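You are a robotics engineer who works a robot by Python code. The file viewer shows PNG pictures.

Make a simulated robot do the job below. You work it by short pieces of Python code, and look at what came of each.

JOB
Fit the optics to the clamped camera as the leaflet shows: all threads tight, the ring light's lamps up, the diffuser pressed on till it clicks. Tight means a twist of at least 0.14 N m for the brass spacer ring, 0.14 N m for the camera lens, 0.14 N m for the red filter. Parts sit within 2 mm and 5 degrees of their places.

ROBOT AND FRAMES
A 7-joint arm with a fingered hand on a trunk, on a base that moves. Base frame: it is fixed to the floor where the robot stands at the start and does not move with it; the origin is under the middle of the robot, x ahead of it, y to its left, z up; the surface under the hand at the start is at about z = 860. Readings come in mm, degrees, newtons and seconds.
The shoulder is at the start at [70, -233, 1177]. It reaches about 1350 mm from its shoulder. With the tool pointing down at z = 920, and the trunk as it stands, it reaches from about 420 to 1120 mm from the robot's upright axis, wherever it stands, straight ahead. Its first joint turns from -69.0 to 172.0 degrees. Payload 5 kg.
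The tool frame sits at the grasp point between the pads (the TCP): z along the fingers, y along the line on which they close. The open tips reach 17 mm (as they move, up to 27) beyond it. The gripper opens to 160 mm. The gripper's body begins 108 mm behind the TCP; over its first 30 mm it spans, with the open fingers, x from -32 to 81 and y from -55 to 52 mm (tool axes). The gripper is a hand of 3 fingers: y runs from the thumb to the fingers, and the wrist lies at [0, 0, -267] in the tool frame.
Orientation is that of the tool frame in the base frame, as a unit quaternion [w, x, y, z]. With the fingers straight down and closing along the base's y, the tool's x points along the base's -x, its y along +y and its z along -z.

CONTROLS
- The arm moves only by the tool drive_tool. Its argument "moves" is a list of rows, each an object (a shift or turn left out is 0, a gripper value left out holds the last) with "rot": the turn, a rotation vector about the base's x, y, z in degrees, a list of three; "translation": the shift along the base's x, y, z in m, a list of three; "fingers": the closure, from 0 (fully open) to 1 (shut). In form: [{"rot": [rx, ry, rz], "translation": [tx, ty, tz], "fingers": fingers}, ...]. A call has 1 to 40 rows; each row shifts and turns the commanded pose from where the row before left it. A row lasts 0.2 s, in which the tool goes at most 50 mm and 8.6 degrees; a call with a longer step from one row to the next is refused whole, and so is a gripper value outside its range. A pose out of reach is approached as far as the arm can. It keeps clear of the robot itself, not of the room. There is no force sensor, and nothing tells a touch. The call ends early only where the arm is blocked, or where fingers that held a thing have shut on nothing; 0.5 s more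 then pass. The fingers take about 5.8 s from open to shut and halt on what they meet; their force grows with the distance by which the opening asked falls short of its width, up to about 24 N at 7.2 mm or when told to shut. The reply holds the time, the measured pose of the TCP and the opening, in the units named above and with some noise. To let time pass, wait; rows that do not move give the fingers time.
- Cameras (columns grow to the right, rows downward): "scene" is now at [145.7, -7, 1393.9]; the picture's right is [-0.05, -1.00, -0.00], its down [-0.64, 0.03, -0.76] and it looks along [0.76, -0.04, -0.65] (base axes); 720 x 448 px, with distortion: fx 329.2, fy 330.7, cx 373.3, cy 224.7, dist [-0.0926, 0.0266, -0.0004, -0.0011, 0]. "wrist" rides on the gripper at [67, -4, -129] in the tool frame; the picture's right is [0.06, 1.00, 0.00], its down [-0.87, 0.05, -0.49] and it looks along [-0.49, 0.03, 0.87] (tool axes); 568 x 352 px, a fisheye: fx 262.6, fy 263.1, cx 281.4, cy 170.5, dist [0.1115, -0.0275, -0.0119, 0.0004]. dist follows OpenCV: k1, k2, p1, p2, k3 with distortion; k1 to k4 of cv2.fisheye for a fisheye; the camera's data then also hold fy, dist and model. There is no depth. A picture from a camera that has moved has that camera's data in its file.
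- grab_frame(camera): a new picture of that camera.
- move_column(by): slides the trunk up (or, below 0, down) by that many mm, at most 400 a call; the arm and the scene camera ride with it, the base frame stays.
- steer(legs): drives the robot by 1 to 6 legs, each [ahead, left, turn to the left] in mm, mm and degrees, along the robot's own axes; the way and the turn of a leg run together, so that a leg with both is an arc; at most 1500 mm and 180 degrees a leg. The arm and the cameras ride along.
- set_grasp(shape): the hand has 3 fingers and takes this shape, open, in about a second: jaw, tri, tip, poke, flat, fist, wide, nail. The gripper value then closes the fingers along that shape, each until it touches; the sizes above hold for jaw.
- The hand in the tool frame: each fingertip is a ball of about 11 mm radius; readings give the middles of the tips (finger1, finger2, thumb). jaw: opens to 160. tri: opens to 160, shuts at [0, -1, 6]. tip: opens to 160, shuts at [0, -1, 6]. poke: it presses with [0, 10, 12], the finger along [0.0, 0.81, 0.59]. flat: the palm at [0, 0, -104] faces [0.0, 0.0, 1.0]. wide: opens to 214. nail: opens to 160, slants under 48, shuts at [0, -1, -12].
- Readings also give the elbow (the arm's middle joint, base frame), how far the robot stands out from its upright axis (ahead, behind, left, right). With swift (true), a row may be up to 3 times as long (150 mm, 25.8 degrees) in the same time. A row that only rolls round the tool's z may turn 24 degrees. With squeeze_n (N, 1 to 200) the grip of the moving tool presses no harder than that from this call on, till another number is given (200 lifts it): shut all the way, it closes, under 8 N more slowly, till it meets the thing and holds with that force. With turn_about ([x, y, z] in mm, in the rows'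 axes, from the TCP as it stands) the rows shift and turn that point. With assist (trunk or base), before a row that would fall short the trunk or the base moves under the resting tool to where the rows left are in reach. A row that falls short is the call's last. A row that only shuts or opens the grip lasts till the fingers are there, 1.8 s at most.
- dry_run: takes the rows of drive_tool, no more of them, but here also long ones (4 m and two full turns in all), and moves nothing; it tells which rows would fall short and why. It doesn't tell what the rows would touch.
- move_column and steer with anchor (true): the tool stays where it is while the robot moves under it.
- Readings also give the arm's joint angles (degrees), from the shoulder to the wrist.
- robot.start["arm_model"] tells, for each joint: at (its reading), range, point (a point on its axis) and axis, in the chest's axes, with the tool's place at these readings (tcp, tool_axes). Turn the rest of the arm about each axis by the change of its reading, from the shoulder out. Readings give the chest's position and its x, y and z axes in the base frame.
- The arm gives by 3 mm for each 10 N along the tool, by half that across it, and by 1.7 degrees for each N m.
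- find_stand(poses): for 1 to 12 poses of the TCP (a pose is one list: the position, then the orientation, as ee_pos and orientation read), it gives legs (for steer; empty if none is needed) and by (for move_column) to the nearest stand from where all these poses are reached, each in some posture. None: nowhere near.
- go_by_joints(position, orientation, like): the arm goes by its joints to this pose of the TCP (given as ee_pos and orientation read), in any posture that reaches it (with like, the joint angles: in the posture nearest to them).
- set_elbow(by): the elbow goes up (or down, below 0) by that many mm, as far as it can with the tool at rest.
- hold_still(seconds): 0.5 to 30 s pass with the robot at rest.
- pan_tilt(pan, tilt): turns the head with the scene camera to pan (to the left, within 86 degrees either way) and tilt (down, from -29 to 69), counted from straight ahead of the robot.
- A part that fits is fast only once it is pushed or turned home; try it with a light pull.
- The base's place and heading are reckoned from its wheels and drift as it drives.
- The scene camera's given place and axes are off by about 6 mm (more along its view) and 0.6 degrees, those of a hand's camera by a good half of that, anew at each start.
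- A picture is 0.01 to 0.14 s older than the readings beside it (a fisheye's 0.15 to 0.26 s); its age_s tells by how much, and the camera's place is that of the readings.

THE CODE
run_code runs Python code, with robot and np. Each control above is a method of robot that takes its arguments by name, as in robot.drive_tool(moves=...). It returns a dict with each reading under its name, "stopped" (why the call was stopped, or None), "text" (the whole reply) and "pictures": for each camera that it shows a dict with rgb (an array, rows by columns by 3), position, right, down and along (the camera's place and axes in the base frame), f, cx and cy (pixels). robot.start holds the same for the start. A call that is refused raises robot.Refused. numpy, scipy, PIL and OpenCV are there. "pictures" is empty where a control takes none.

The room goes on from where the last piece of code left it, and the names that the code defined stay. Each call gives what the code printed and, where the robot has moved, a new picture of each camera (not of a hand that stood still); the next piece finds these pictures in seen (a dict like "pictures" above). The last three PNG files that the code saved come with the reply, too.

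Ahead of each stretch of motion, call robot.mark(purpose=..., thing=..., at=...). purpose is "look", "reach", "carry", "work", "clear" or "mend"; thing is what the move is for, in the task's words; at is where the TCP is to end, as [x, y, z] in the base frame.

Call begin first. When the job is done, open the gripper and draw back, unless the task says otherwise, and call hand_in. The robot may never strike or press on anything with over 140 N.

Request:
begin()

```text
The code runs in /workdir/runs/start0.
time_s: 0.0
ee_pos: [703.9, 87.4, 1152.5]
orientation: [-0.002, 0.0, 1.0, 0.0]
gripper_width: 160.0
shape: jaw
fingertips: [[15.0, 89.8, 7.1], [-14.8, 90.0, 7.7], [-0.5, -91.7, 5.3]]
joint angles: [127.8, 11.3, -102.1, 93.9, -83.7, 36.5, 80.6]
elbow: [517.3, -307.0, 1513.0]
trunk travel left (down, up): [-567.0, 373.0]
robot x, y, heading: [0.4, 1.4, 0.0]
stands out: [762.0, 280.0, 280.0, 388.0]
chest position: [5.2, -1.5, 1176.8]
chest axes: [[1.0, 0.0, -0.0045], [0.0, 1.0, 0.0018], [0.0045, -0.0018, 1.0]]
head pan, tilt: [-2.8, 39.9]
at 0 s; pictures: scene, wrist
```

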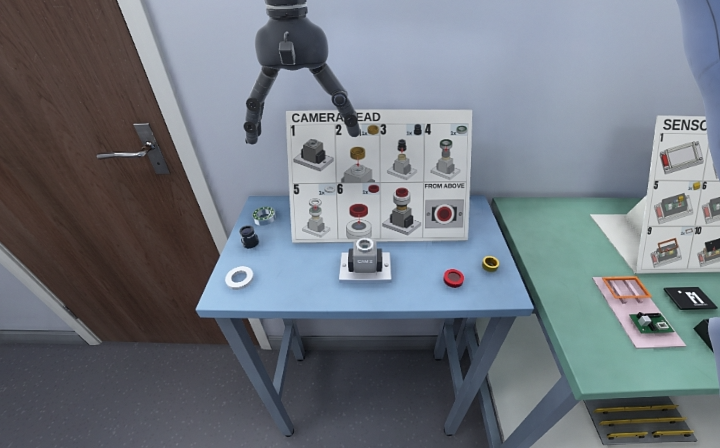

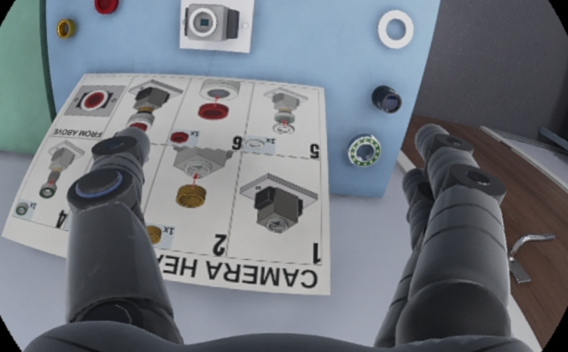

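```python
import cv2, json
from PIL import Image
s=robot.start
print(s.keys())
for k,v in s.items():
    if k not in('pictures','text'): print(k,v)
for c,p in s['pictures'].items():
    print(c,{k:v for k,v in p.items() if k!='rgb'})
def crop(p,box,sc,name):
    rgb=p['rgb'] if isinstance(p,dict) else p
    im=Image.fromarray(np.asarray(rgb).astype(np.uint8)).crop(box)
    im=im.resize((int(im.width*sc),int(im.height*sc)),Image.LANCZOS); im.save(name)
crop(s['pictures']['scene'],(280,100,480,250),6,'a.png')
crop(s['pictures']['scene'],(200,190,530,320),4,'b.png')
im=Image.fromarray(s['pictures']['wrist']['rgb']).rotate(180).resize((1420,880),Image.LANCZOS); im.save('c.png')
```

```text
dict_keys(['stopped', 'text', 'time_s', 'ee_pos', 'orientation', 'gripper_width', 'shape', 'fingertips', 'joint angles', 'elbow', 'trunk travel left (down, up)', 'robot x, y, heading', 'stands out', 'chest position', 'chest axes', 'head pan, tilt', 'pictures', 'arm_model'])
stopped None
time_s 0.0
ee_pos [703.9, 87.4, 1152.5]
orientation [-0.002, 0.0, 1.0, 0.0]
gripper_width 160.0
shape jaw
fingertips [[15.0, 89.8, 7.1], [-14.8, 90.0, 7.7], [-0.5, -91.7, 5.3]]
joint angles [127.8, 11.3, -102.1, 93.9, -83.7, 36.5, 80.6]
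elbow [517.3, -307.0, 1513.0]
trunk travel left (down, up) [-567.0, 373.0]
robot x, y, heading [0.4, 1.4, 0.0]
stands out [762.0, 280.0, 280.0, 388.0]
chest position [5.2, -1.5, 1176.8]
chest axes [[1.0, 0.0, -0.0045], [0.0, 1.0, 0.0018], [0.0045, -0.0018, 1.0]]
head pan, tilt [-2.8, 39.9]
arm_model {'at': [127.84, 11.32, -102.12, 93.88, -83.69, 36.45, 80.59], 'range': [[-66.0, 170.0], [-23.0, 147.0], [-147.0, 147.0], [2.0, 144.0], [-84.0, 84.0], [-115.0, 115.0], [-172.0, 172.0]], 'point': [[64.7, -143.1, 1.1], [64.7, -231.0, 1.3], [194.7, -263.9, 103.3], [508.6, -304.5, 339.4], [634.9, 101.9, 324.1], [690.7, 92.5, 248.8], [691.1, 92.4, 193.8]], 'axis': [[0.0, -1.0, 0.0018], [0.617, -0.0015, -0.787], [0.7717, -0.1951, 0.6054], [-0.5708, 0.2073, 0.7945], [0.7889, -0.1298, 0.6007], [0.1635, 0.9865, -0.0016], [0.0078, -0.003, -1.0]], 'slides': [False, False, False, False, False, False, False], 'tcp': [692.8, 91.8, -17.9], 'tool_axes': [[-1.0, 0.0001, -0.0078], [0.0001, 1.0, -0.003], [0.0078, -0.003, -1.0]]}
scene {'position': array([ 145.7,   -7. , 1393.9]), 'right': array([-0.0497, -0.9988, -0.0016]), 'down': array([-0.6445,  0.0333, -0.7639]), 'along': array([ 0.763 , -0.0369, -0.6454]), 'f': 329.2, 'cx': 373.3, 'cy': 224.7, 'fy': 330.7, 'dist': array([-0.0926,  0.0266, -0.0004, -0.0011,  0.    ]), 'model': 'radial', 'age_s': 0.116}
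wrist {'position': array([ 636.4,   82.4, 1281.7]), 'right': array([-0.0608,  0.9982,  0.0015]), 'down': array([0.8708, 0.0523, 0.4889]), 'along': array([ 0.488 ,  0.031 , -0.8723]), 'f': 262.6, 'cx': 281.4, 'cy': 170.5, 'fy': 263.1, 'dist': array([ 0.1115, -0.0275, -0.0119,  0.0004]), 'model': 'fisheye', 'age_s': 0.182}
at 0 s; pictures: a.png, b.png, c.png
```

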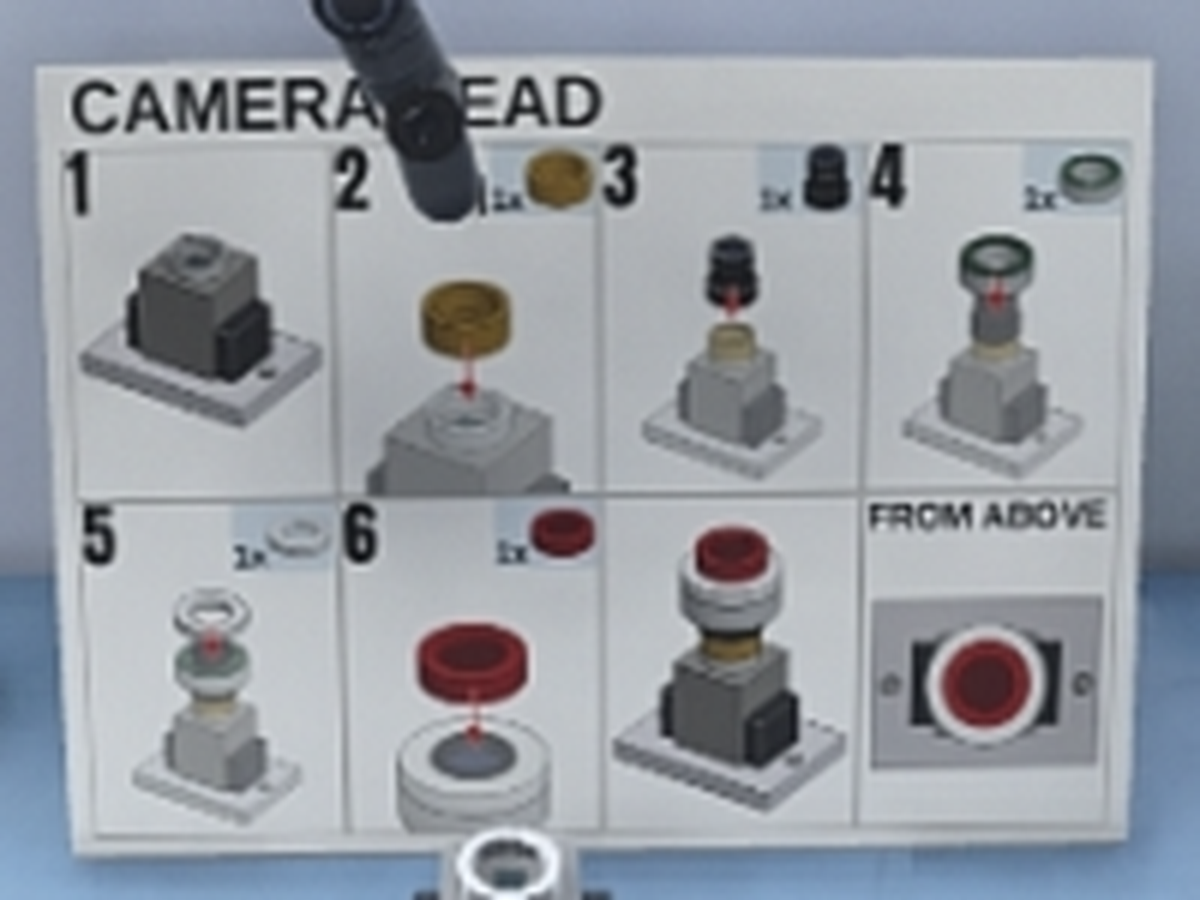

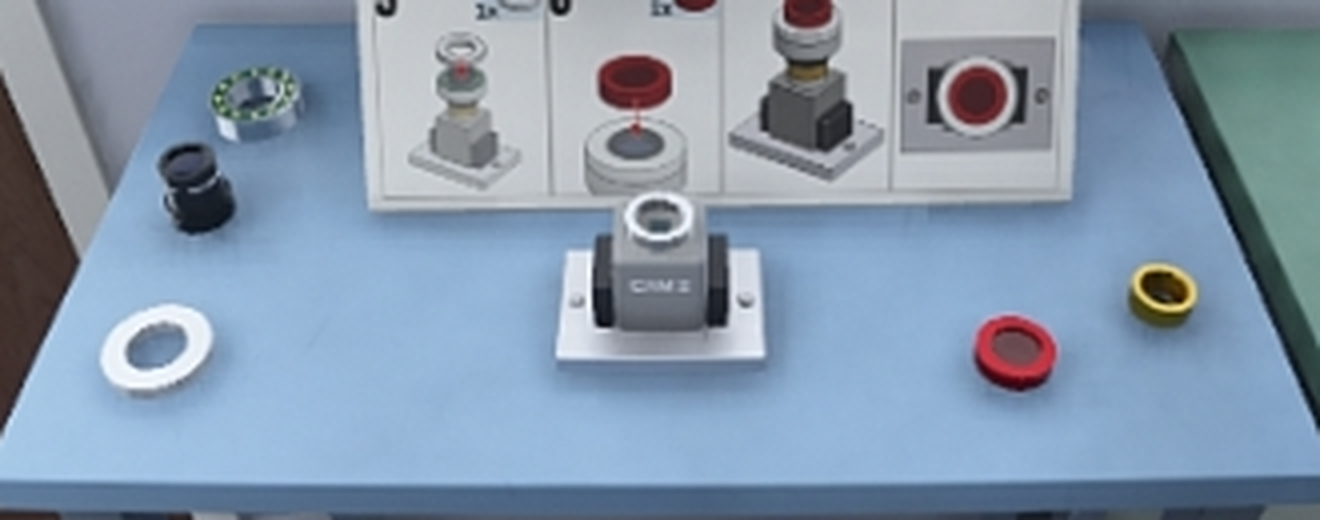

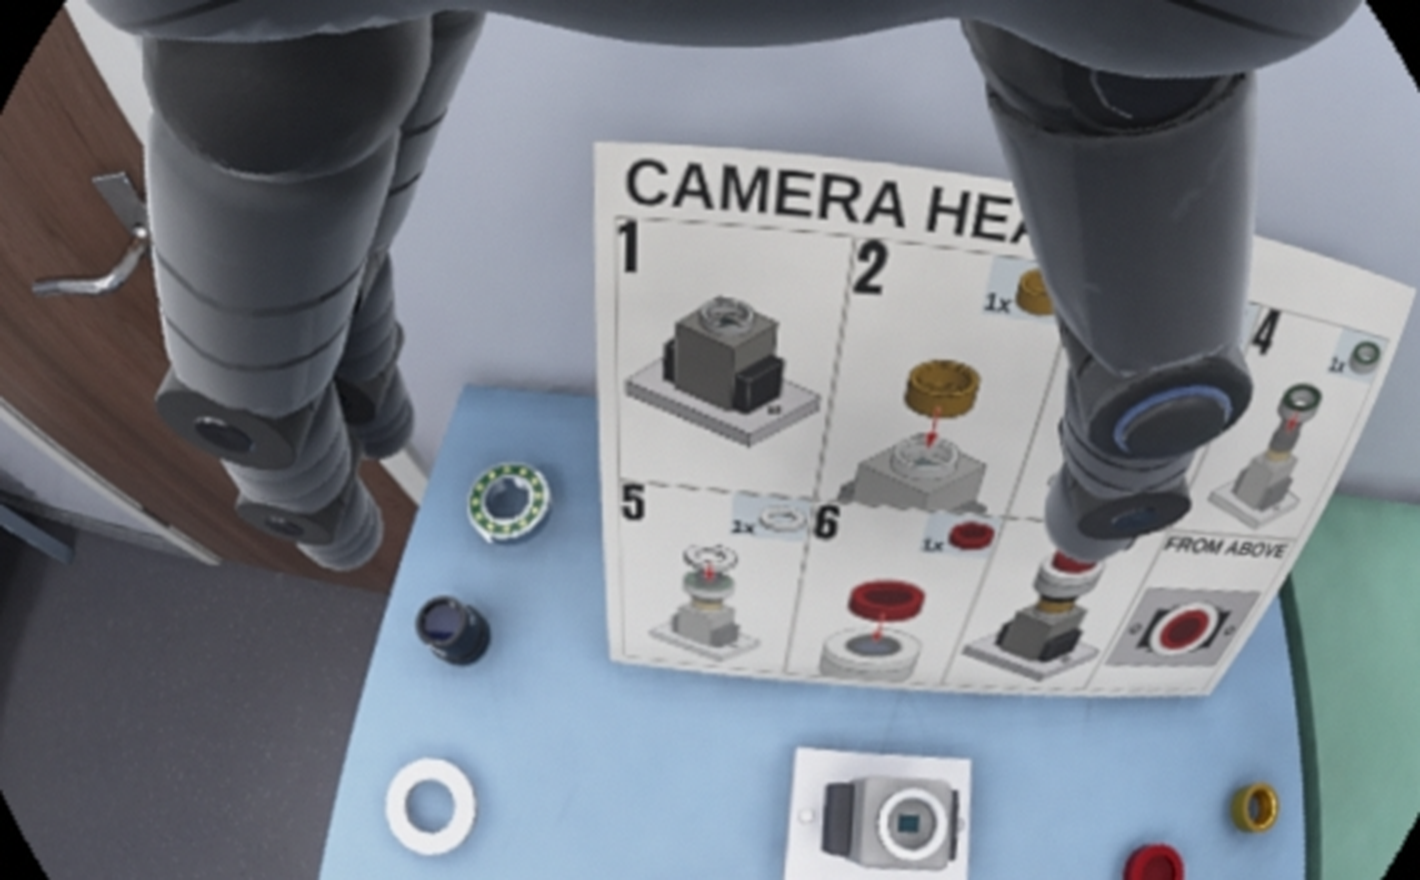

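```python
from scipy.spatial.transform import Rotation as Rot
from scipy.optimize import least_squares
import pickle
def Rcam(p):
    R=np.stack([p['right'],p['down'],p['along']],1); u,_,vt=np.linalg.svd(R); return u@vt
def Kof(p): return np.array([[p['f'],0,p['cx']],[0,p['fy'],p['cy']],[0,0,1.]])
def proj(p,X):
    X=np.atleast_2d(np.asarray(X,float)); Xc=(X-p['position'])@Rcam(p)
    d=p['dist']
    if p['model']=='fisheye':
        r=np.hypot(Xc[:,0],Xc[:,1])+1e-12; th=np.arctan2(r,Xc[:,2])
        td=th*(1+d[0]*th**2+d[1]*th**4+d[2]*th**6+d[3]*th**8)
        return np.stack([p['f']*td*Xc[:,0]/r+p['cx'],p['fy']*td*Xc[:,1]/r+p['cy']],1)
    x=Xc[:,0]/Xc[:,2];y=Xc[:,1]/Xc[:,2];r2=x*x+y*y
    k=1+d[0]*r2+d[1]*r2**2+d[4]*r2**3
    xd=x*k+2*d[2]*x*y+d[3]*(r2+2*x*x); yd=y*k+d[2]*(r2+2*y*y)+2*d[3]*x*y
    return np.stack([p['f']*xd+p['cx'],p['fy']*yd+p['cy']],1)
def ray(p,uv):
    uv=np.atleast_2d(np.asarray(uv,float)); d=p['dist']
    if p['model']=='fisheye':
        x=(uv[:,0]-p['cx'])/p['f'];y=(uv[:,1]-p['cy'])/p['fy'];td=np.hypot(x,y)+1e-12;th=td.copy()
        for i in range(30):
            f=th*(1+d[0]*th**2+d[1]*th**4+d[2]*th**6+d[3]*th**8)-td
            g=1+3*d[0]*th**2+5*d[1]*th**4+7*d[2]*th**6+9*d[3]*th**8; th=th-f/g
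        v=np.stack([np.sin(th)*x/td,np.sin(th)*y/td,np.cos(th)],1)
    else:
        n=cv2.undistortPointsIter(uv.reshape(-1,1,2),Kof(p),np.asarray(d,float),None,None,(3,50,1e-9)).reshape(-1,2)
        v=np.c_[n,np.ones(len(n))]; v/=np.linalg.norm(v,axis=1)[:,None]
    return v@Rcam(p).T
def onz(p,uv,z):
    v=ray(p,uv); t=(z-p['position'][2])/v[:,2]; return p['position']+v*t[:,None]
def tri(obs):
    A=np.zeros((3,3));b=np.zeros(3)
    for p,uv in obs:
        v=ray(p,uv)[0];M=np.eye(3)-np.outer(v,v);A+=M;b+=M@p['position']
    X=np.linalg.solve(A,b); return X,[ (proj(p,X)[0]-uv).round(2) for p,uv in obs]
def avg(cam,n=8):
    rs=[robot.grab_frame(camera=cam) for i in range(n)]
    ps=[r['pictures'][cam] for r in rs]
    p=dict(ps[-1]); p['rgb']=np.mean([q['rgb'].astype(float) for q in ps],0)
    for k in('position','right','down','along'): p[k]=np.mean([q[k] for q in ps],0)
    p['pos_sd']=np.std([q['position'] for q in ps],0)
    p['r']={k:v for k,v in rs[-1].items() if k!='pictures'}
    return p
def crop(p,box,sc,name=None,marks=None,grid=True,gamma=1.0):
    rgb=p['rgb'] if isinstance(p,dict) else p
    a=np.clip(np.asarray(rgb,float),0,255)
    a=255*(a/255)**gamma
    box=[int(b) for b in box]
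    im=Image.fromarray(a.round().astype(np.uint8)).crop(box)
    im=np.array(im.resize((int(im.width*sc),int(im.height*sc)),Image.BICUBIC))
    if grid:
        st=10 if sc>=4 else 20
        for u in range((box[0]//st+1)*st,box[2],st):
            x=int((u-box[0]+.5)*sc); cv2.line(im,(x,0),(x,6),(255,255,0),1); cv2.putText(im,str(u),(x-12,18),0,0.38,(255,255,0),1)
        for v in range((box[1]//st+1)*st,box[3],st):
            y=int((v-box[1]+.5)*sc); cv2.line(im,(0,y),(6,y),(255,255,0),1); cv2.putText(im,str(v),(8,y+4),0,0.38,(255,255,0),1)
    if marks is not None:
        for pts,col in marks:
            for u,v in np.atleast_2d(pts):
                cv2.circle(im,(int(round((u-box[0]+.5)*sc-.5)),int(round((v-box[1]+.5)*sc-.5))),1,col,-1)
    if name: Image.fromarray(im).save(name)
    return im
def circ(c,r,n=60):
    a=np.linspace(0,2*np.pi,n,endpoint=False); return np.asarray(c,float)+np.c_[r*np.cos(a),r*np.sin(a),0*a]
S0=avg('scene',12);W0=avg('wrist',12)
print(S0['r'],S0['pos_sd'],W0['pos_sd'],S0['position'],W0['position'])
cs={'cam':(364,255),'sp':(490,263),'fil':(454,278),'lens':(249,237),'ring':(264,215),'dif':(239,277)}
ims=[crop(S0,(u-22,v-22,u+22,v+22),10) for u,v in cs.values()]
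Image.fromarray(np.vstack([np.hstack(ims[:3]),np.hstack(ims[3:])])).save('a.png')
cw={'cam':(205,22),'sp':(65,28),'fil':(105,22),'lens':(386,99),'ring':(364,151),'dif':(395,29)}
ims=[crop(W0,(u-22,v-22,u+22,v+22),10) for u,v in cw.values()]
Image.fromarray(np.vstack([np.hstack(ims[:3]),np.hstack(ims[3:])])).save('b.png')
crop(S0,(280,100,480,250),7,'c.png',grid=False)
```

```text
{'stopped': None, 'text': 'taken', 'taken': ''} [2.84217094e-14 0.00000000e+00 2.27373675e-13] [1.13686838e-13 1.42108547e-14 2.27373675e-13] [ 145.7   -7.  1393.9] [ 636.4   82.4 1281.7]
at 0 s; pictures: a.png, b.png, c.png
```

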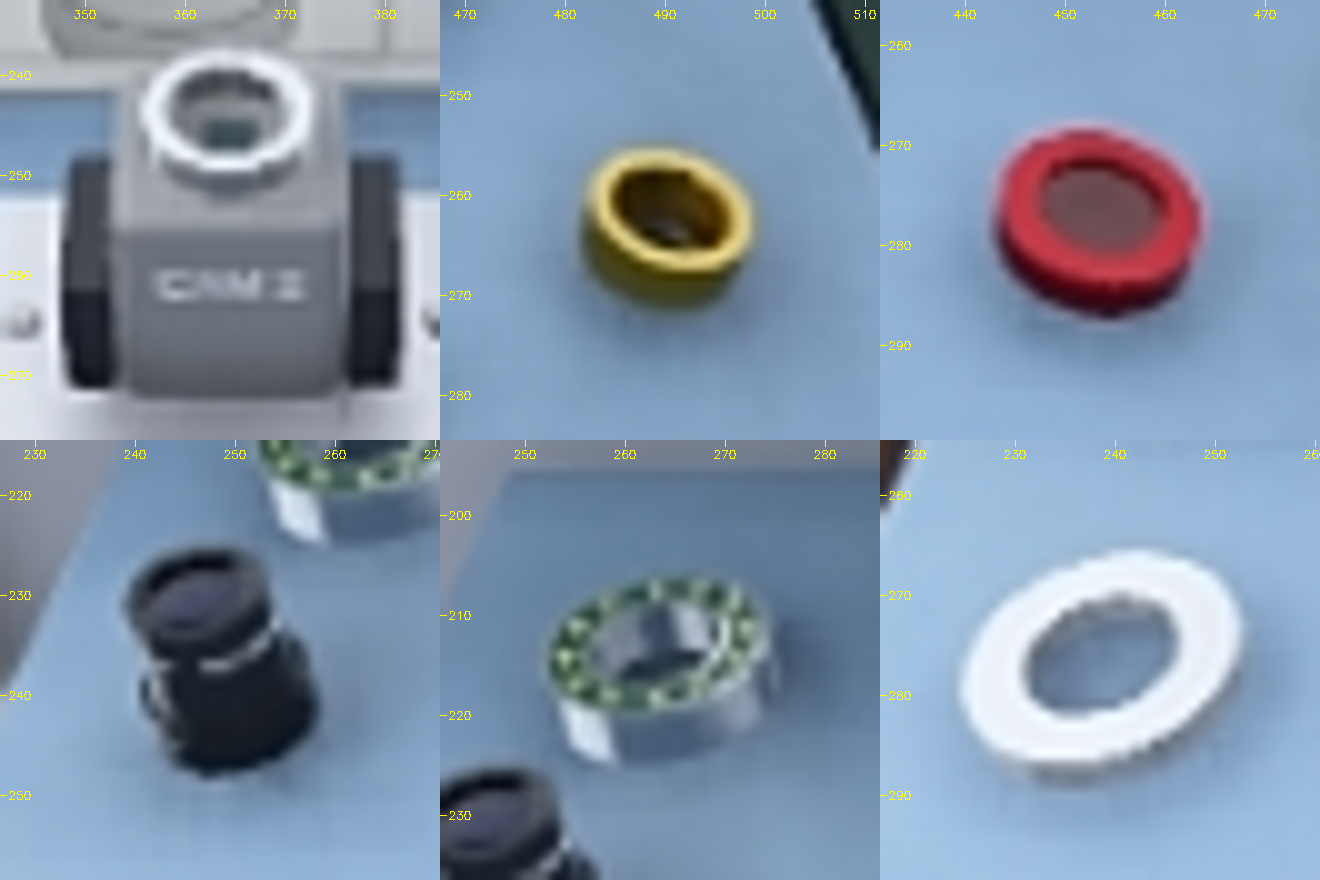

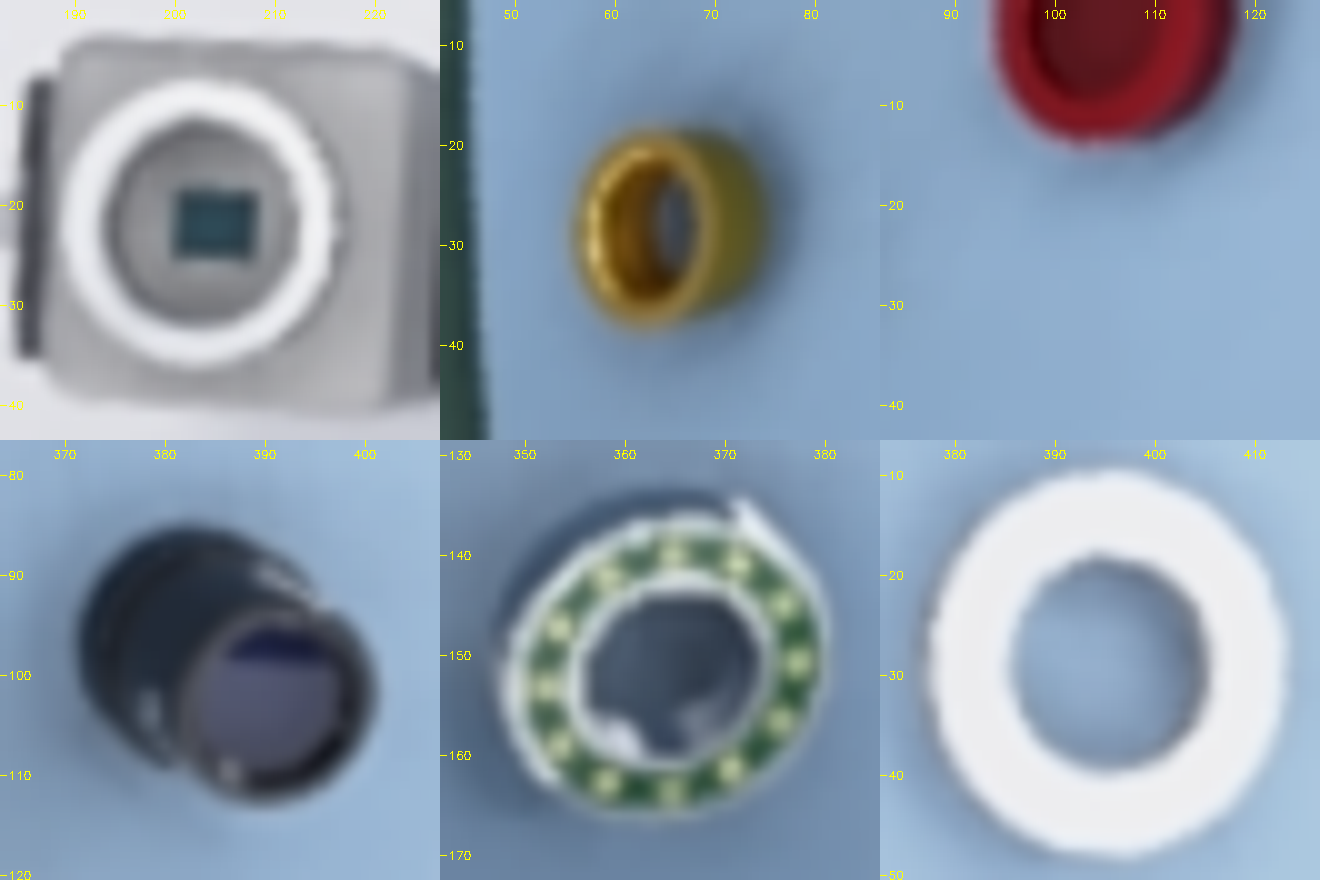

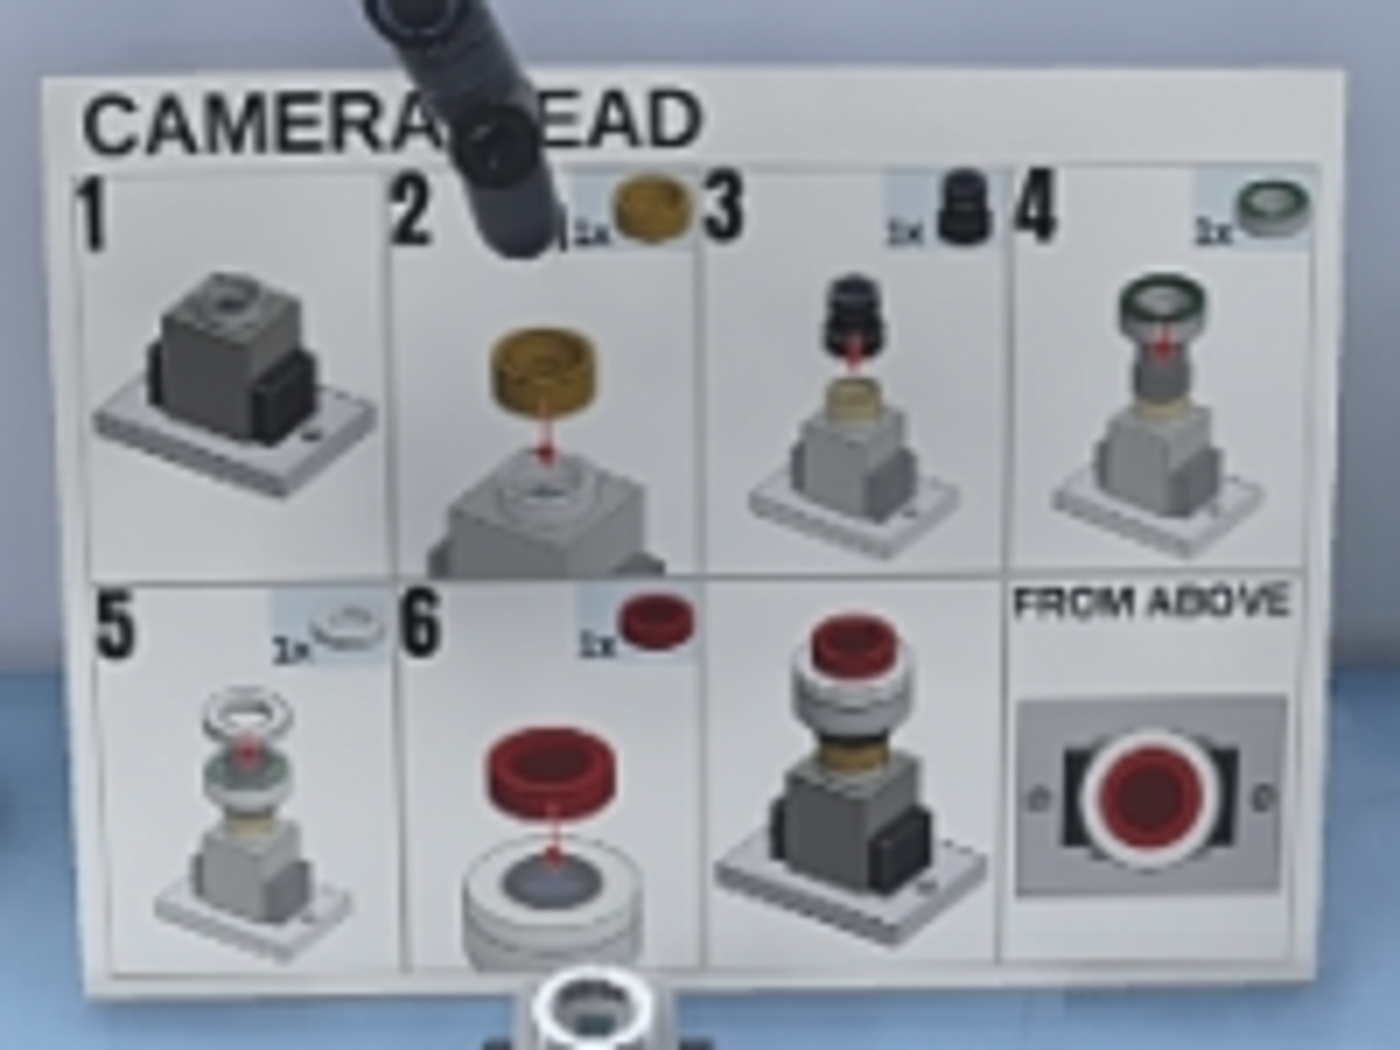

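```python
np.set_printoptions(precision=2,suppress=True,linewidth=160)
ob={'cam':((364.2,243.3),(202.1,22.0)),'sp':((490.3,261.2),(62.8,28.5)),'lens':((246.2,230.0),(391.2,103)),'ring':((263.2,212.8),(364.3,151.2)),'dif':((238.5,276),(395.3,28.8)),'fil':((453.6,276),(104.5,2.0)),
 'lfTL':((286,110.5),(330,294)),'lfBL':((291.8,242.3),(324,87)),'lfTR':((472,109.5),(2,236)),'lfBR':((467.5,239.5),(84,74))}
for k,(a,b) in ob.items():
    X,e=tri([(S0,a),(W0,b)]); print(k,X,e)
for k,pts,z in [('cam',[(188.5,22),(215.7,22),(202,7.5),(202,36.3)],930),('dif',[(377.3,29),(413.3,29),(395.5,9.3),(395.5,48.3)],866),('sp',[(55.8,28.5),(69.8,28.5),(63,18.3),(63,38.5)],876),('ring',[(347.8,153),(380.5,149),(366,135.7),(363,166.5)],878),('lens',[(381.3,104),(401,102),(392,93),(390,113)],905)]:
    P=onz(W0,pts,z);print(k,np.linalg.norm(P[0]-P[1]),np.linalg.norm(P[2]-P[3]))
print(onz(S0,[(197,310),(533,309),(486,196),(248,196)],860))
print(onz(S0,[(339,279),(391,279),(390,252),(342,252)],868))
```

```text
cam [625.62 -13.22 940.89] [array([ 0.65, -0.27]), array([ 1.13, -0.28])]
sp [ 611.64 -279.18  887.32] [array([-0.04,  0.04]), array([-0.06,  0.03])]
lens [720.84 255.91 903.94] [array([0.41, 0.09]), array([0.6 , 0.08])]
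ring [814.98 239.88 879.12] [array([0.93, 0.14]), array([1.34, 0.13])]
dif [611.19 254.47 871.37] [array([0.31, 0.05]), array([0.42, 0.03])]
fil [ 581.19 -192.83  880.99] [array([-0.05,  0.04]), array([-0.08,  0.03])]
lfTL [ 867.99  149.34 1122.09] [array([1.12, 0.1 ]), array([2.37, 0.14])]
lfBL [713.78 155.72 867.99] [array([ 0.39, -0.01]), array([ 0.57, -0.02])]
lfTR [ 838.74 -258.34 1127.41] [array([-0.11,  0.32]), array([-0.31,  0.4 ])]
lfBR [ 694.83 -253.99  874.59] [array([-0.03,  0.03]), array([-0.06,  0.03])]
cam 35.65884010484677 36.3326559436525
dif 60.081872921587674 59.981147079918834
sp 34.22069430076677 35.12090169915204
ring 58.735536816050086 58.99426139164886
lens 31.959569601486105 31.264676455257977
[[ 535.5   322.35  860.  ]
 [ 504.55 -339.38  860.  ]
 [ 885.73 -363.11  860.  ]
 [ 920.96  311.98  860.  ]]
[[597.2   42.75 868.  ]
 [591.74 -65.18 868.  ]
 [670.58 -70.01 868.  ]
 [676.11  38.22 868.  ]]
at 0 s; pictures: none, as the robot has not moved
```

```python
R0=np.diag([-1.,1,-1])
def Rq(q): return Rot.from_quat([q[1],q[2],q[3],q[0]]).as_matrix()
def Rz(a): return Rot.from_euler('z',a,degrees=True).as_matrix()
def yaw_tilt(r,near=0):
    R=Rq(r['orientation']); M=R@R0.T
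    y=np.degrees(np.arctan2(M[1,0]-M[0,1],M[0,0]+M[1,1])); y=near+(y-near+180)%360-180
    return y,np.degrees(R[:2,2])
class C: pass
C.pos=np.array(s['ee_pos'],float);C.yaw=0.;C.f=0.;C.r=s
LOG=[]
def tipsW(r): return np.array(r['ee_pos'])+np.array(r['fingertips'])@Rq(r['orientation']).T
def circum(T):
    T=np.asarray(T)[:,:2];A=2*(T[1:]-T[0]);b=(T[1:]**2).sum(1)-(T[0]**2).sum();c=np.linalg.solve(A,b);return c,np.linalg.norm(T[0]-c)
def rep(r):
    y,t=yaw_tilt(r,C.yaw)
    print(f"t={r['time_s']} stop={r['stopped']} pos={r['ee_pos']} err={np.array(r['ee_pos'])-C.pos} yaw={y:.2f} (err {y-C.yaw:.2f}) tilt={t} w={r['gripper_width']}\n   tips={r['fingertips']} q={r['joint angles']}")
def drive(rows,quiet=False,**k):
    r=robot.drive_tool(moves=rows,**k)
    if 'turn_about' in k:
        o=np.array(k['turn_about'],float);P=C.pos+o
        for m in rows:
            a=m.get('rot',[0,0,0])[2];o=Rz(a)@o;P=P+np.array(m.get('translation',[0,0,0]))*1000;C.yaw+=a;C.f=m.get('fingers',C.f)
        C.pos=P-o
    else:
        for m in rows:
            C.pos=C.pos+np.array(m.get('translation',[0,0,0]))*1000;C.yaw+=m.get('rot',[0,0,0])[2];C.f=m.get('fingers',C.f)
    C.r=r;LOG.append((C.pos.copy(),C.yaw,C.f,{k:v for k,v in r.items() if k!='pictures'}))
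    if not quiet: rep(r)
    if r['stopped']: print(r['text'])
    return r
def path(wps,yaw=None,f=None,v=38,w=8,blend=35,yspan=(0,1),nmin=2,p0=None,y0=None,fat=0):
    p0=C.pos if p0 is None else np.array(p0,float); y0=C.yaw if y0 is None else y0
    P=[p0]+[np.array(x,float) for x in wps]; yaw=y0 if yaw is None else yaw
    pts=[P[0]]
    for i in range(1,len(P)-1):
        a,b,c=P[i-1],P[i],P[i+1];la,lc=np.linalg.norm(b-a),np.linalg.norm(c-b)
        d=min(blend,la/2,lc/2);A=b+(a-b)/la*d;B=b+(c-b)/lc*d
        for t in np.linspace(0,1,12): pts.append((1-t)**2*A+2*t*(1-t)*b+t*t*B)
    pts.append(P[-1]);pts=np.array(pts);L=np.r_[0,np.cumsum(np.linalg.norm(np.diff(pts,axis=0),axis=1)+1e-9)]
    for n in range(nmin,200):
        t=(np.arange(n)+.5)/n; k=min(0.5,2.5/n); sp=np.minimum(1,np.minimum(t,1-t)/k); u=np.r_[0,np.cumsum(sp)/sp.sum()]
        X=np.stack([np.interp(u*L[-1],L,pts[:,j]) for j in range(3)],1)
        Y=y0+(yaw-y0)*np.clip((u-yspan[0])/(yspan[1]-yspan[0]),0,1)
        dX=np.diff(X,axis=0);dY=np.diff(Y)
        if np.linalg.norm(dX,axis=1).max()<=v and abs(dY).max()<=w: break
    rows=[{'translation':(d/1000).tolist(),'rot':[0,0,float(a)]} for d,a in zip(dX,dY)]
    if f is not None:
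        for m in rows[fat:]: m['fingers']=float(f)
    return rows
rows=path([[611,-279,950]],yaw=100,f=0.6);print(len(rows))
print(robot.dry_run(moves=rows))
def L(d,a=0): return {'translation':[x/1000 for x in d],'rot':[0,0,a]}
print(robot.dry_run(moves=[L([-93,-366,-202],100),L([0,0,-68]),L([0,0,90]),L([14,266,0],130),L([0,0,-20]),L([0,0,0],-160),L([0,0,0],-160)]))
print(robot.dry_run(moves=[L([-93,-366,-202],100),L([0,0,-68]),L([0,0,90]),L([14,266,0],100),L([0,0,-20])]+[L([0,0,0],10)]*12))
print(robot.dry_run(moves=[L([-93,-366,-202],100),L([0,0,-68]),L([0,0,90]),L([14,266,0],-160),L([0,0,-20])]+[L([0,0,0],-10)]*12))
```

```text
15
{'stopped': None, 'text': 'every row is in reach\nfingertips at the last pose, as now bent (base frame): [[523.0, -308.0, 944.0], [518.0, -279.0, 944.0], [699.0, -262.0, 946.0]]', 'every row is in reach': '', 'fingertips at the last pose, as now bent (base frame)': [[523.0, -308.0, 944.0], [518.0, -279.0, 944.0], [699.0, -262.0, 946.0]], 'pictures': {}}
{'stopped': None, 'text': 'would fall short: row 7 (row 7: joint 5, 7 at its end (1 is at the shoulder); short by 2.0 mm and 10.0 degrees; another posture of the arm reaches the last pose; with assist the robot looks for a place from which the rows are in reach)\nfingertips at the last pose, as now bent (base frame): [[713.0, 4.0, 946.0], [713.0, -26.0, 946.0], [531.0, -11.0, 949.0]]', 'would fall short': 'row 7 (row 7: joint 5, 7 at its end (1 is at the shoulder); short by 2.0 mm and 10.0 degrees; another posture of the arm reaches the last pose; with assist the robot looks for a place from which the rows are in reach)', 'fingertips at the last pose, as now bent (base frame)': [[713.0, 4.0, 946.0], [713.0, -26.0, 946.0], [531.0, -11.0, 949.0]], 'pictures': {}}
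{'stopped': None, 'text': 'would fall short: row 14, 15, 16, 17 (row 14: joint 3, 7 at its end (1 is at the shoulder); short by 2.0 mm and 12.0 degrees; another posture of the arm reaches the last pose; with assist the robot looks for a place from which the rows are in reach)\nfingertips at the last pose, as now bent (base frame): [[669.0, 67.0, 946.0], [692.0, 48.0, 946.0], [564.0, -82.0, 949.0]]', 'would fall short': 'row 14, 15, 16, 17 (row 14: joint 3, 7 at its end (1 is at the shoulder); short by 2.0 mm and 12.0 degrees; another posture of the arm reaches the last pose; with assist the robot looks for a place from which the rows are in reach)', 'fingertips at the last pose, as now bent (base frame)': [[669.0, 67.0, 946.0], [692.0, 48.0, 946.0], [564.0, -82.0, 949.0]], 'pictures': {}}
{'stopped': None, 'text': 'would fall short: row 8, 9, 10, 11, 12, 13, 14, 15, 16, 17 (row 8: joint 5, 7 at its end (1 is at the shoulder); short by 1.0 mm and 10.0 degrees; another posture of the arm reaches the last pose; with assist the robot looks for a place from which the rows are in reach)\nfingertips at the last pose, as now bent (base frame): [[638.0, -101.0, 946.0], [608.0, -101.0, 946.0], [623.0, 81.0, 949.0]]', 'would fall short': 'row 8, 9, 10, 11, 12, 13, 14, 15, 16, 17 (row 8: joint 5, 7 at its end (1 is at the shoulder); short by 1.0 mm and 10.0 degrees; another posture of the arm reaches the last pose; with assist the robot looks for a place from which the rows are in reach)', 'fingertips at the last pose, as now bent (base frame)': [[638.0, -101.0, 946.0], [608.0, -101.0, 946.0], [623.0, 81.0, 949.0]], 'pictures': {}}
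at 0 s; pictures: scene, wrist
```

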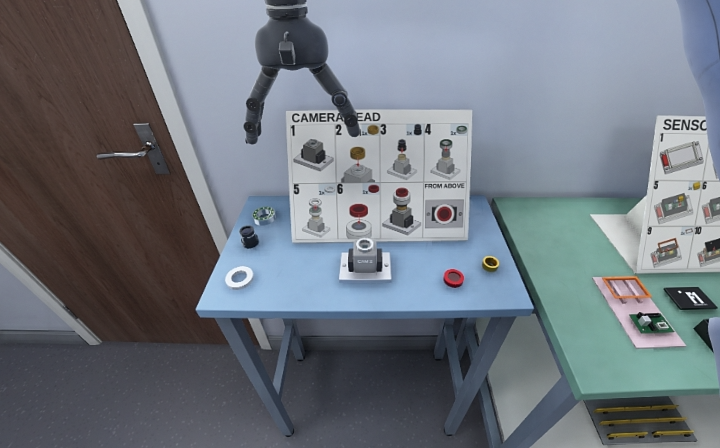

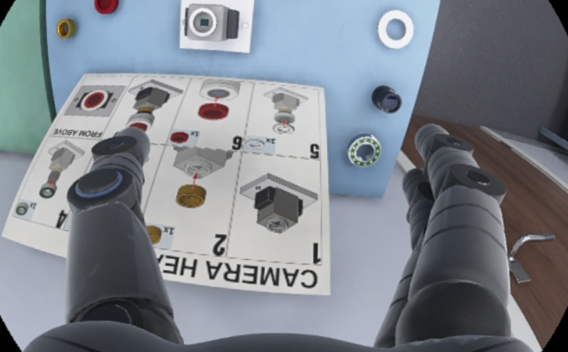

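```python
V={}
def snap(name,n=6,scene=True):
    w=avg('wrist',n); w['r']={k:v for k,v in C.r.items() if k!='pictures'}; w['cmd']=(C.pos.copy(),C.yaw); V['W'+name]=w
    if scene:
        q=avg('scene',n); q['r']=w['r']; V['S'+name]=q
    return w
W0['r']={k:v for k,v in s.items() if k!='pictures'};S0['r']=W0['r'];V['W0']=W0;V['S0']=S0
robot.mark(purpose='reach',thing='brass spacer ring',at=[611,-279,945])
r=drive(path([[662,-75,1050]],yaw=60,f=0.3));print(r['text']);snap('1')
r=drive(path([[611,-279,945]],yaw=130,f=0.6));snap('2')
crop(V['W1'],(0,0,568,352),2.4,'a.png');crop(V['W2'],(0,0,568,352),2.4,'b.png')
for k in V: print(k,V[k]['position'],V[k]['along'])
```

```text
t=3.0 stop=None pos=[662.1, -73.0, 1052.1] err=[0.1 2.  2.1] yaw=59.84 (err -0.16) tilt=[-0.27  0.24] w=111.3
   tips=[[14.3, 65.7, 7.1], [-14.5, 66.3, 6.7], [0.8, -67.9, 5.4]] q=[134.6, 25.2, -119.9, 114.9, -65.2, 32.4, 26.3]
time_s: 3.0
ee_pos: [662.1, -73.0, 1052.1]
orientation: [-0.001, -0.499, 0.867, 0.003]
gripper_width: 111.3
shape: jaw
fingertips: [[14.3, 65.7, 7.1], [-14.5, 66.3, 6.7], [0.8, -67.9, 5.4]]
joint angles: [134.6, 25.2, -119.9, 114.9, -65.2, 32.4, 26.3]
elbow: [455.5, -440.6, 1529.9]
joints allow a turn about the tool's z of: [150.0, -200.0]
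trunk travel left (down, up): [-567.0, 373.0]
robot x, y, heading: [0.4, 1.4, 0.0]
stands out: [752.0, 280.0, 280.0, 539.0]
chest position: [5.6, -2.8, 1177.2]
chest axes: [[1.0, -0.0001, -0.0041], [0.0001, 1.0, 0.003], [0.0041, -0.003, 1.0]]
head pan, tilt: [-2.8, 39.9]
t=5.9 stop=None pos=[611.2, -277.7, 946.9] err=[0.2 1.3 1.9] yaw=130.10 (err 0.10) tilt=[ 0. -0.] w=64.4
   tips=[[15.2, 43.0, 5.6], [-15.0, 43.4, 5.9], [0.0, -44.5, 4.3]] q=[133.3, 46.4, -129.3, 127.0, -68.7, 19.2, -55.9]
W0 [ 636.4   82.4 1281.7] [ 0.49  0.03 -0.87]
S0 [ 145.7   -7.  1393.9] [ 0.76 -0.04 -0.65]
W1 [ 633.4 -134.4 1179.9] [ 0.22  0.44 -0.87]
S1 [ 145.1   -8.7 1393.9] [ 0.76 -0.04 -0.65]
W2 [ 655.8 -327.4 1077.6] [-0.34  0.36 -0.87]
S2 [ 144.7  -10.3 1393.9] [ 0.76 -0.04 -0.64]
at 6 s; pictures: scene, wrist, a.png, b.png
```

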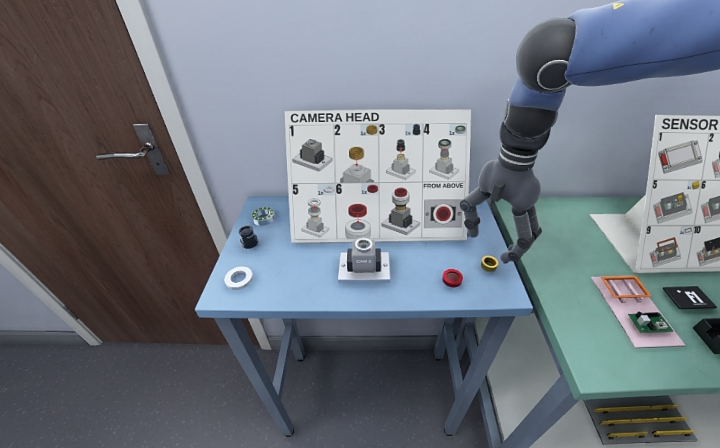

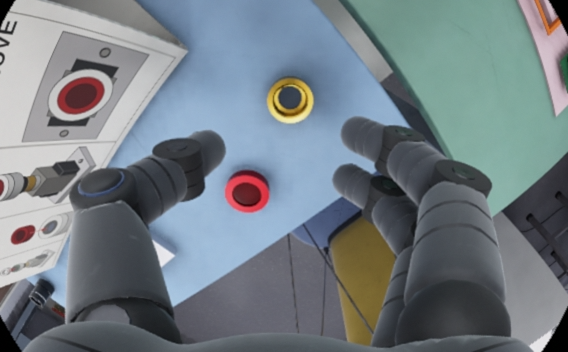

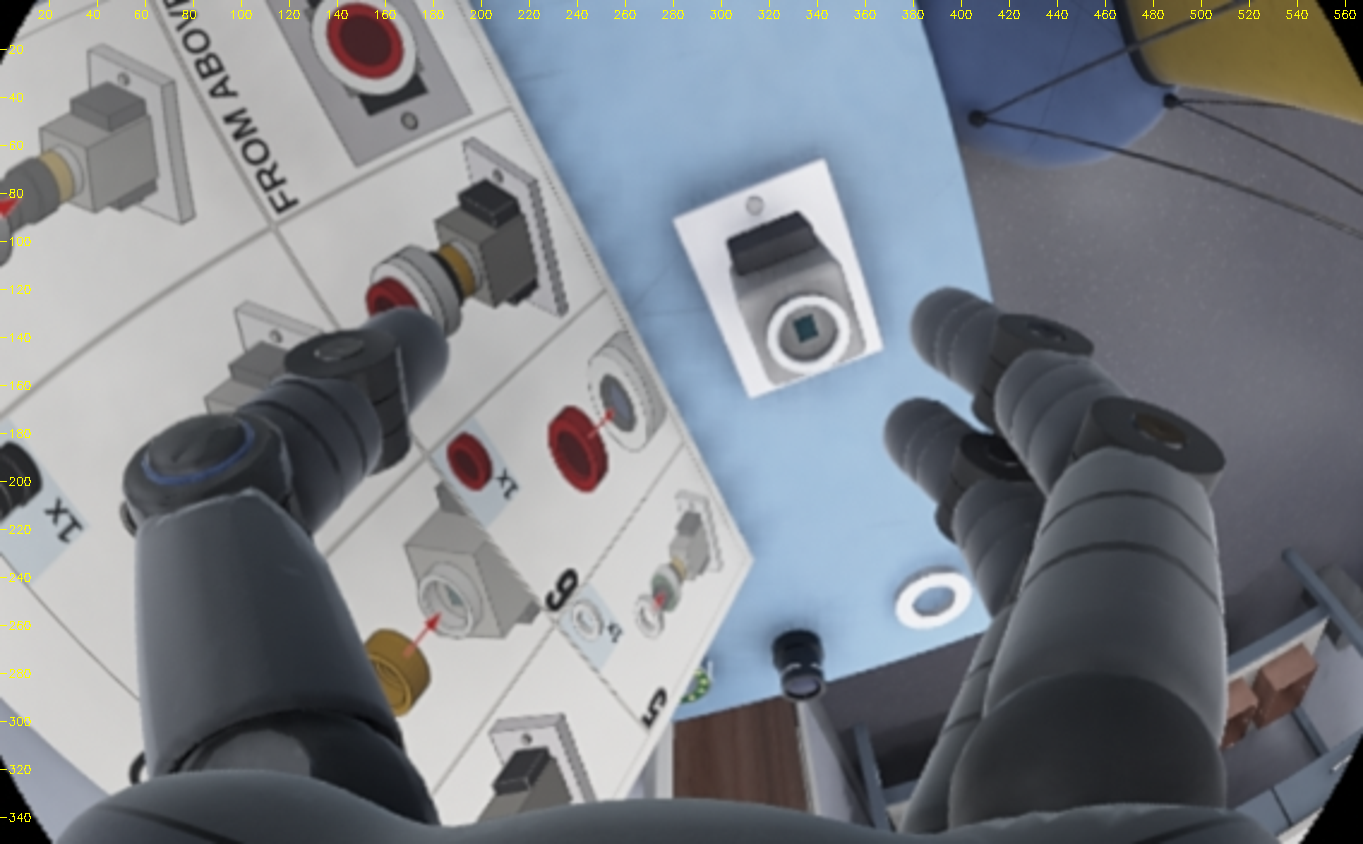

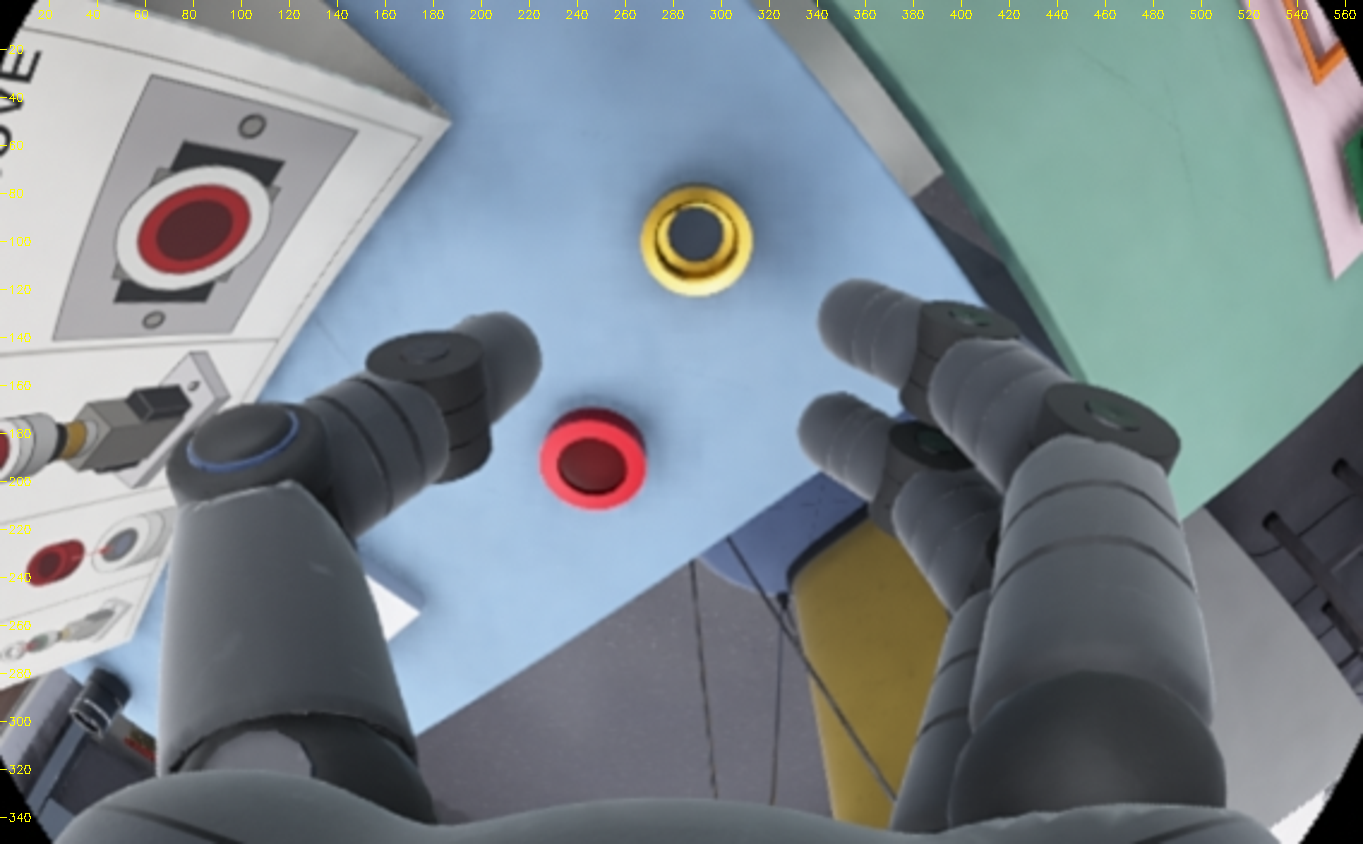

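```python
def tile(items,name,cols=3,half=30,sc=7.5,**k):
    ims=[crop(V[v] if isinstance(v,str) else v,(int(u)-half,int(w)-half,int(u)+half,int(w)+half),sc,marks=(it[3] if len(it)>3 else None),**k) for it in items for v,u,w in [it[:3]]]
    while len(ims)%cols: ims.append(ims[0]*0)
    Image.fromarray(np.vstack([np.hstack(ims[i:i+cols]) for i in range(0,len(ims),cols)])).save(name)
tile([('W1',335,138),('W2',290,99),('W2',247,190),('W1',388,248),('W1',332,276),('W2',42,292)],'a.png',gamma=0.7)
def ballsil(p,c,r=11,n=40):
    d=c-p['position'];D=np.linalg.norm(d);d/=D;a=np.cross(d,[0.3,0.5,1]);a/=np.linalg.norm(a);b=np.cross(d,a);t=np.linspace(0,2*np.pi,n,endpoint=False)
    s_=r/D;return proj(p,p['position']+D*(d*np.sqrt(1-s_**2)+s_*(np.outer(np.cos(t),a)+np.outer(np.sin(t),b))))
p=V['W2'];T=tipsW(p['r'])
crop(p,(150,70,430,230),5,'b.png',marks=[(ballsil(p,t),(0,255,0)) for t in T])
for k in ('W0','W1','W2'):
    p=V[k];R=Rq(p['r']['orientation']);print((p['position']-p['r']['ee_pos'])@R,Rot.from_matrix(R.T@Rcam(p)).as_rotvec(degrees=True))
crop(V['W1'],(140,50,310,300),4.5,'c.png')
```

```text
[  68.02   -5.   -128.93] [-23.68 -22.18  84.46]
[  67.35   -5.24 -127.92] [-23.42 -22.19  84.37]
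[  66.74   -2.11 -130.7 ] [-23.62 -22.28  84.46]
at 6 s; pictures: a.png, b.png, c.png
```

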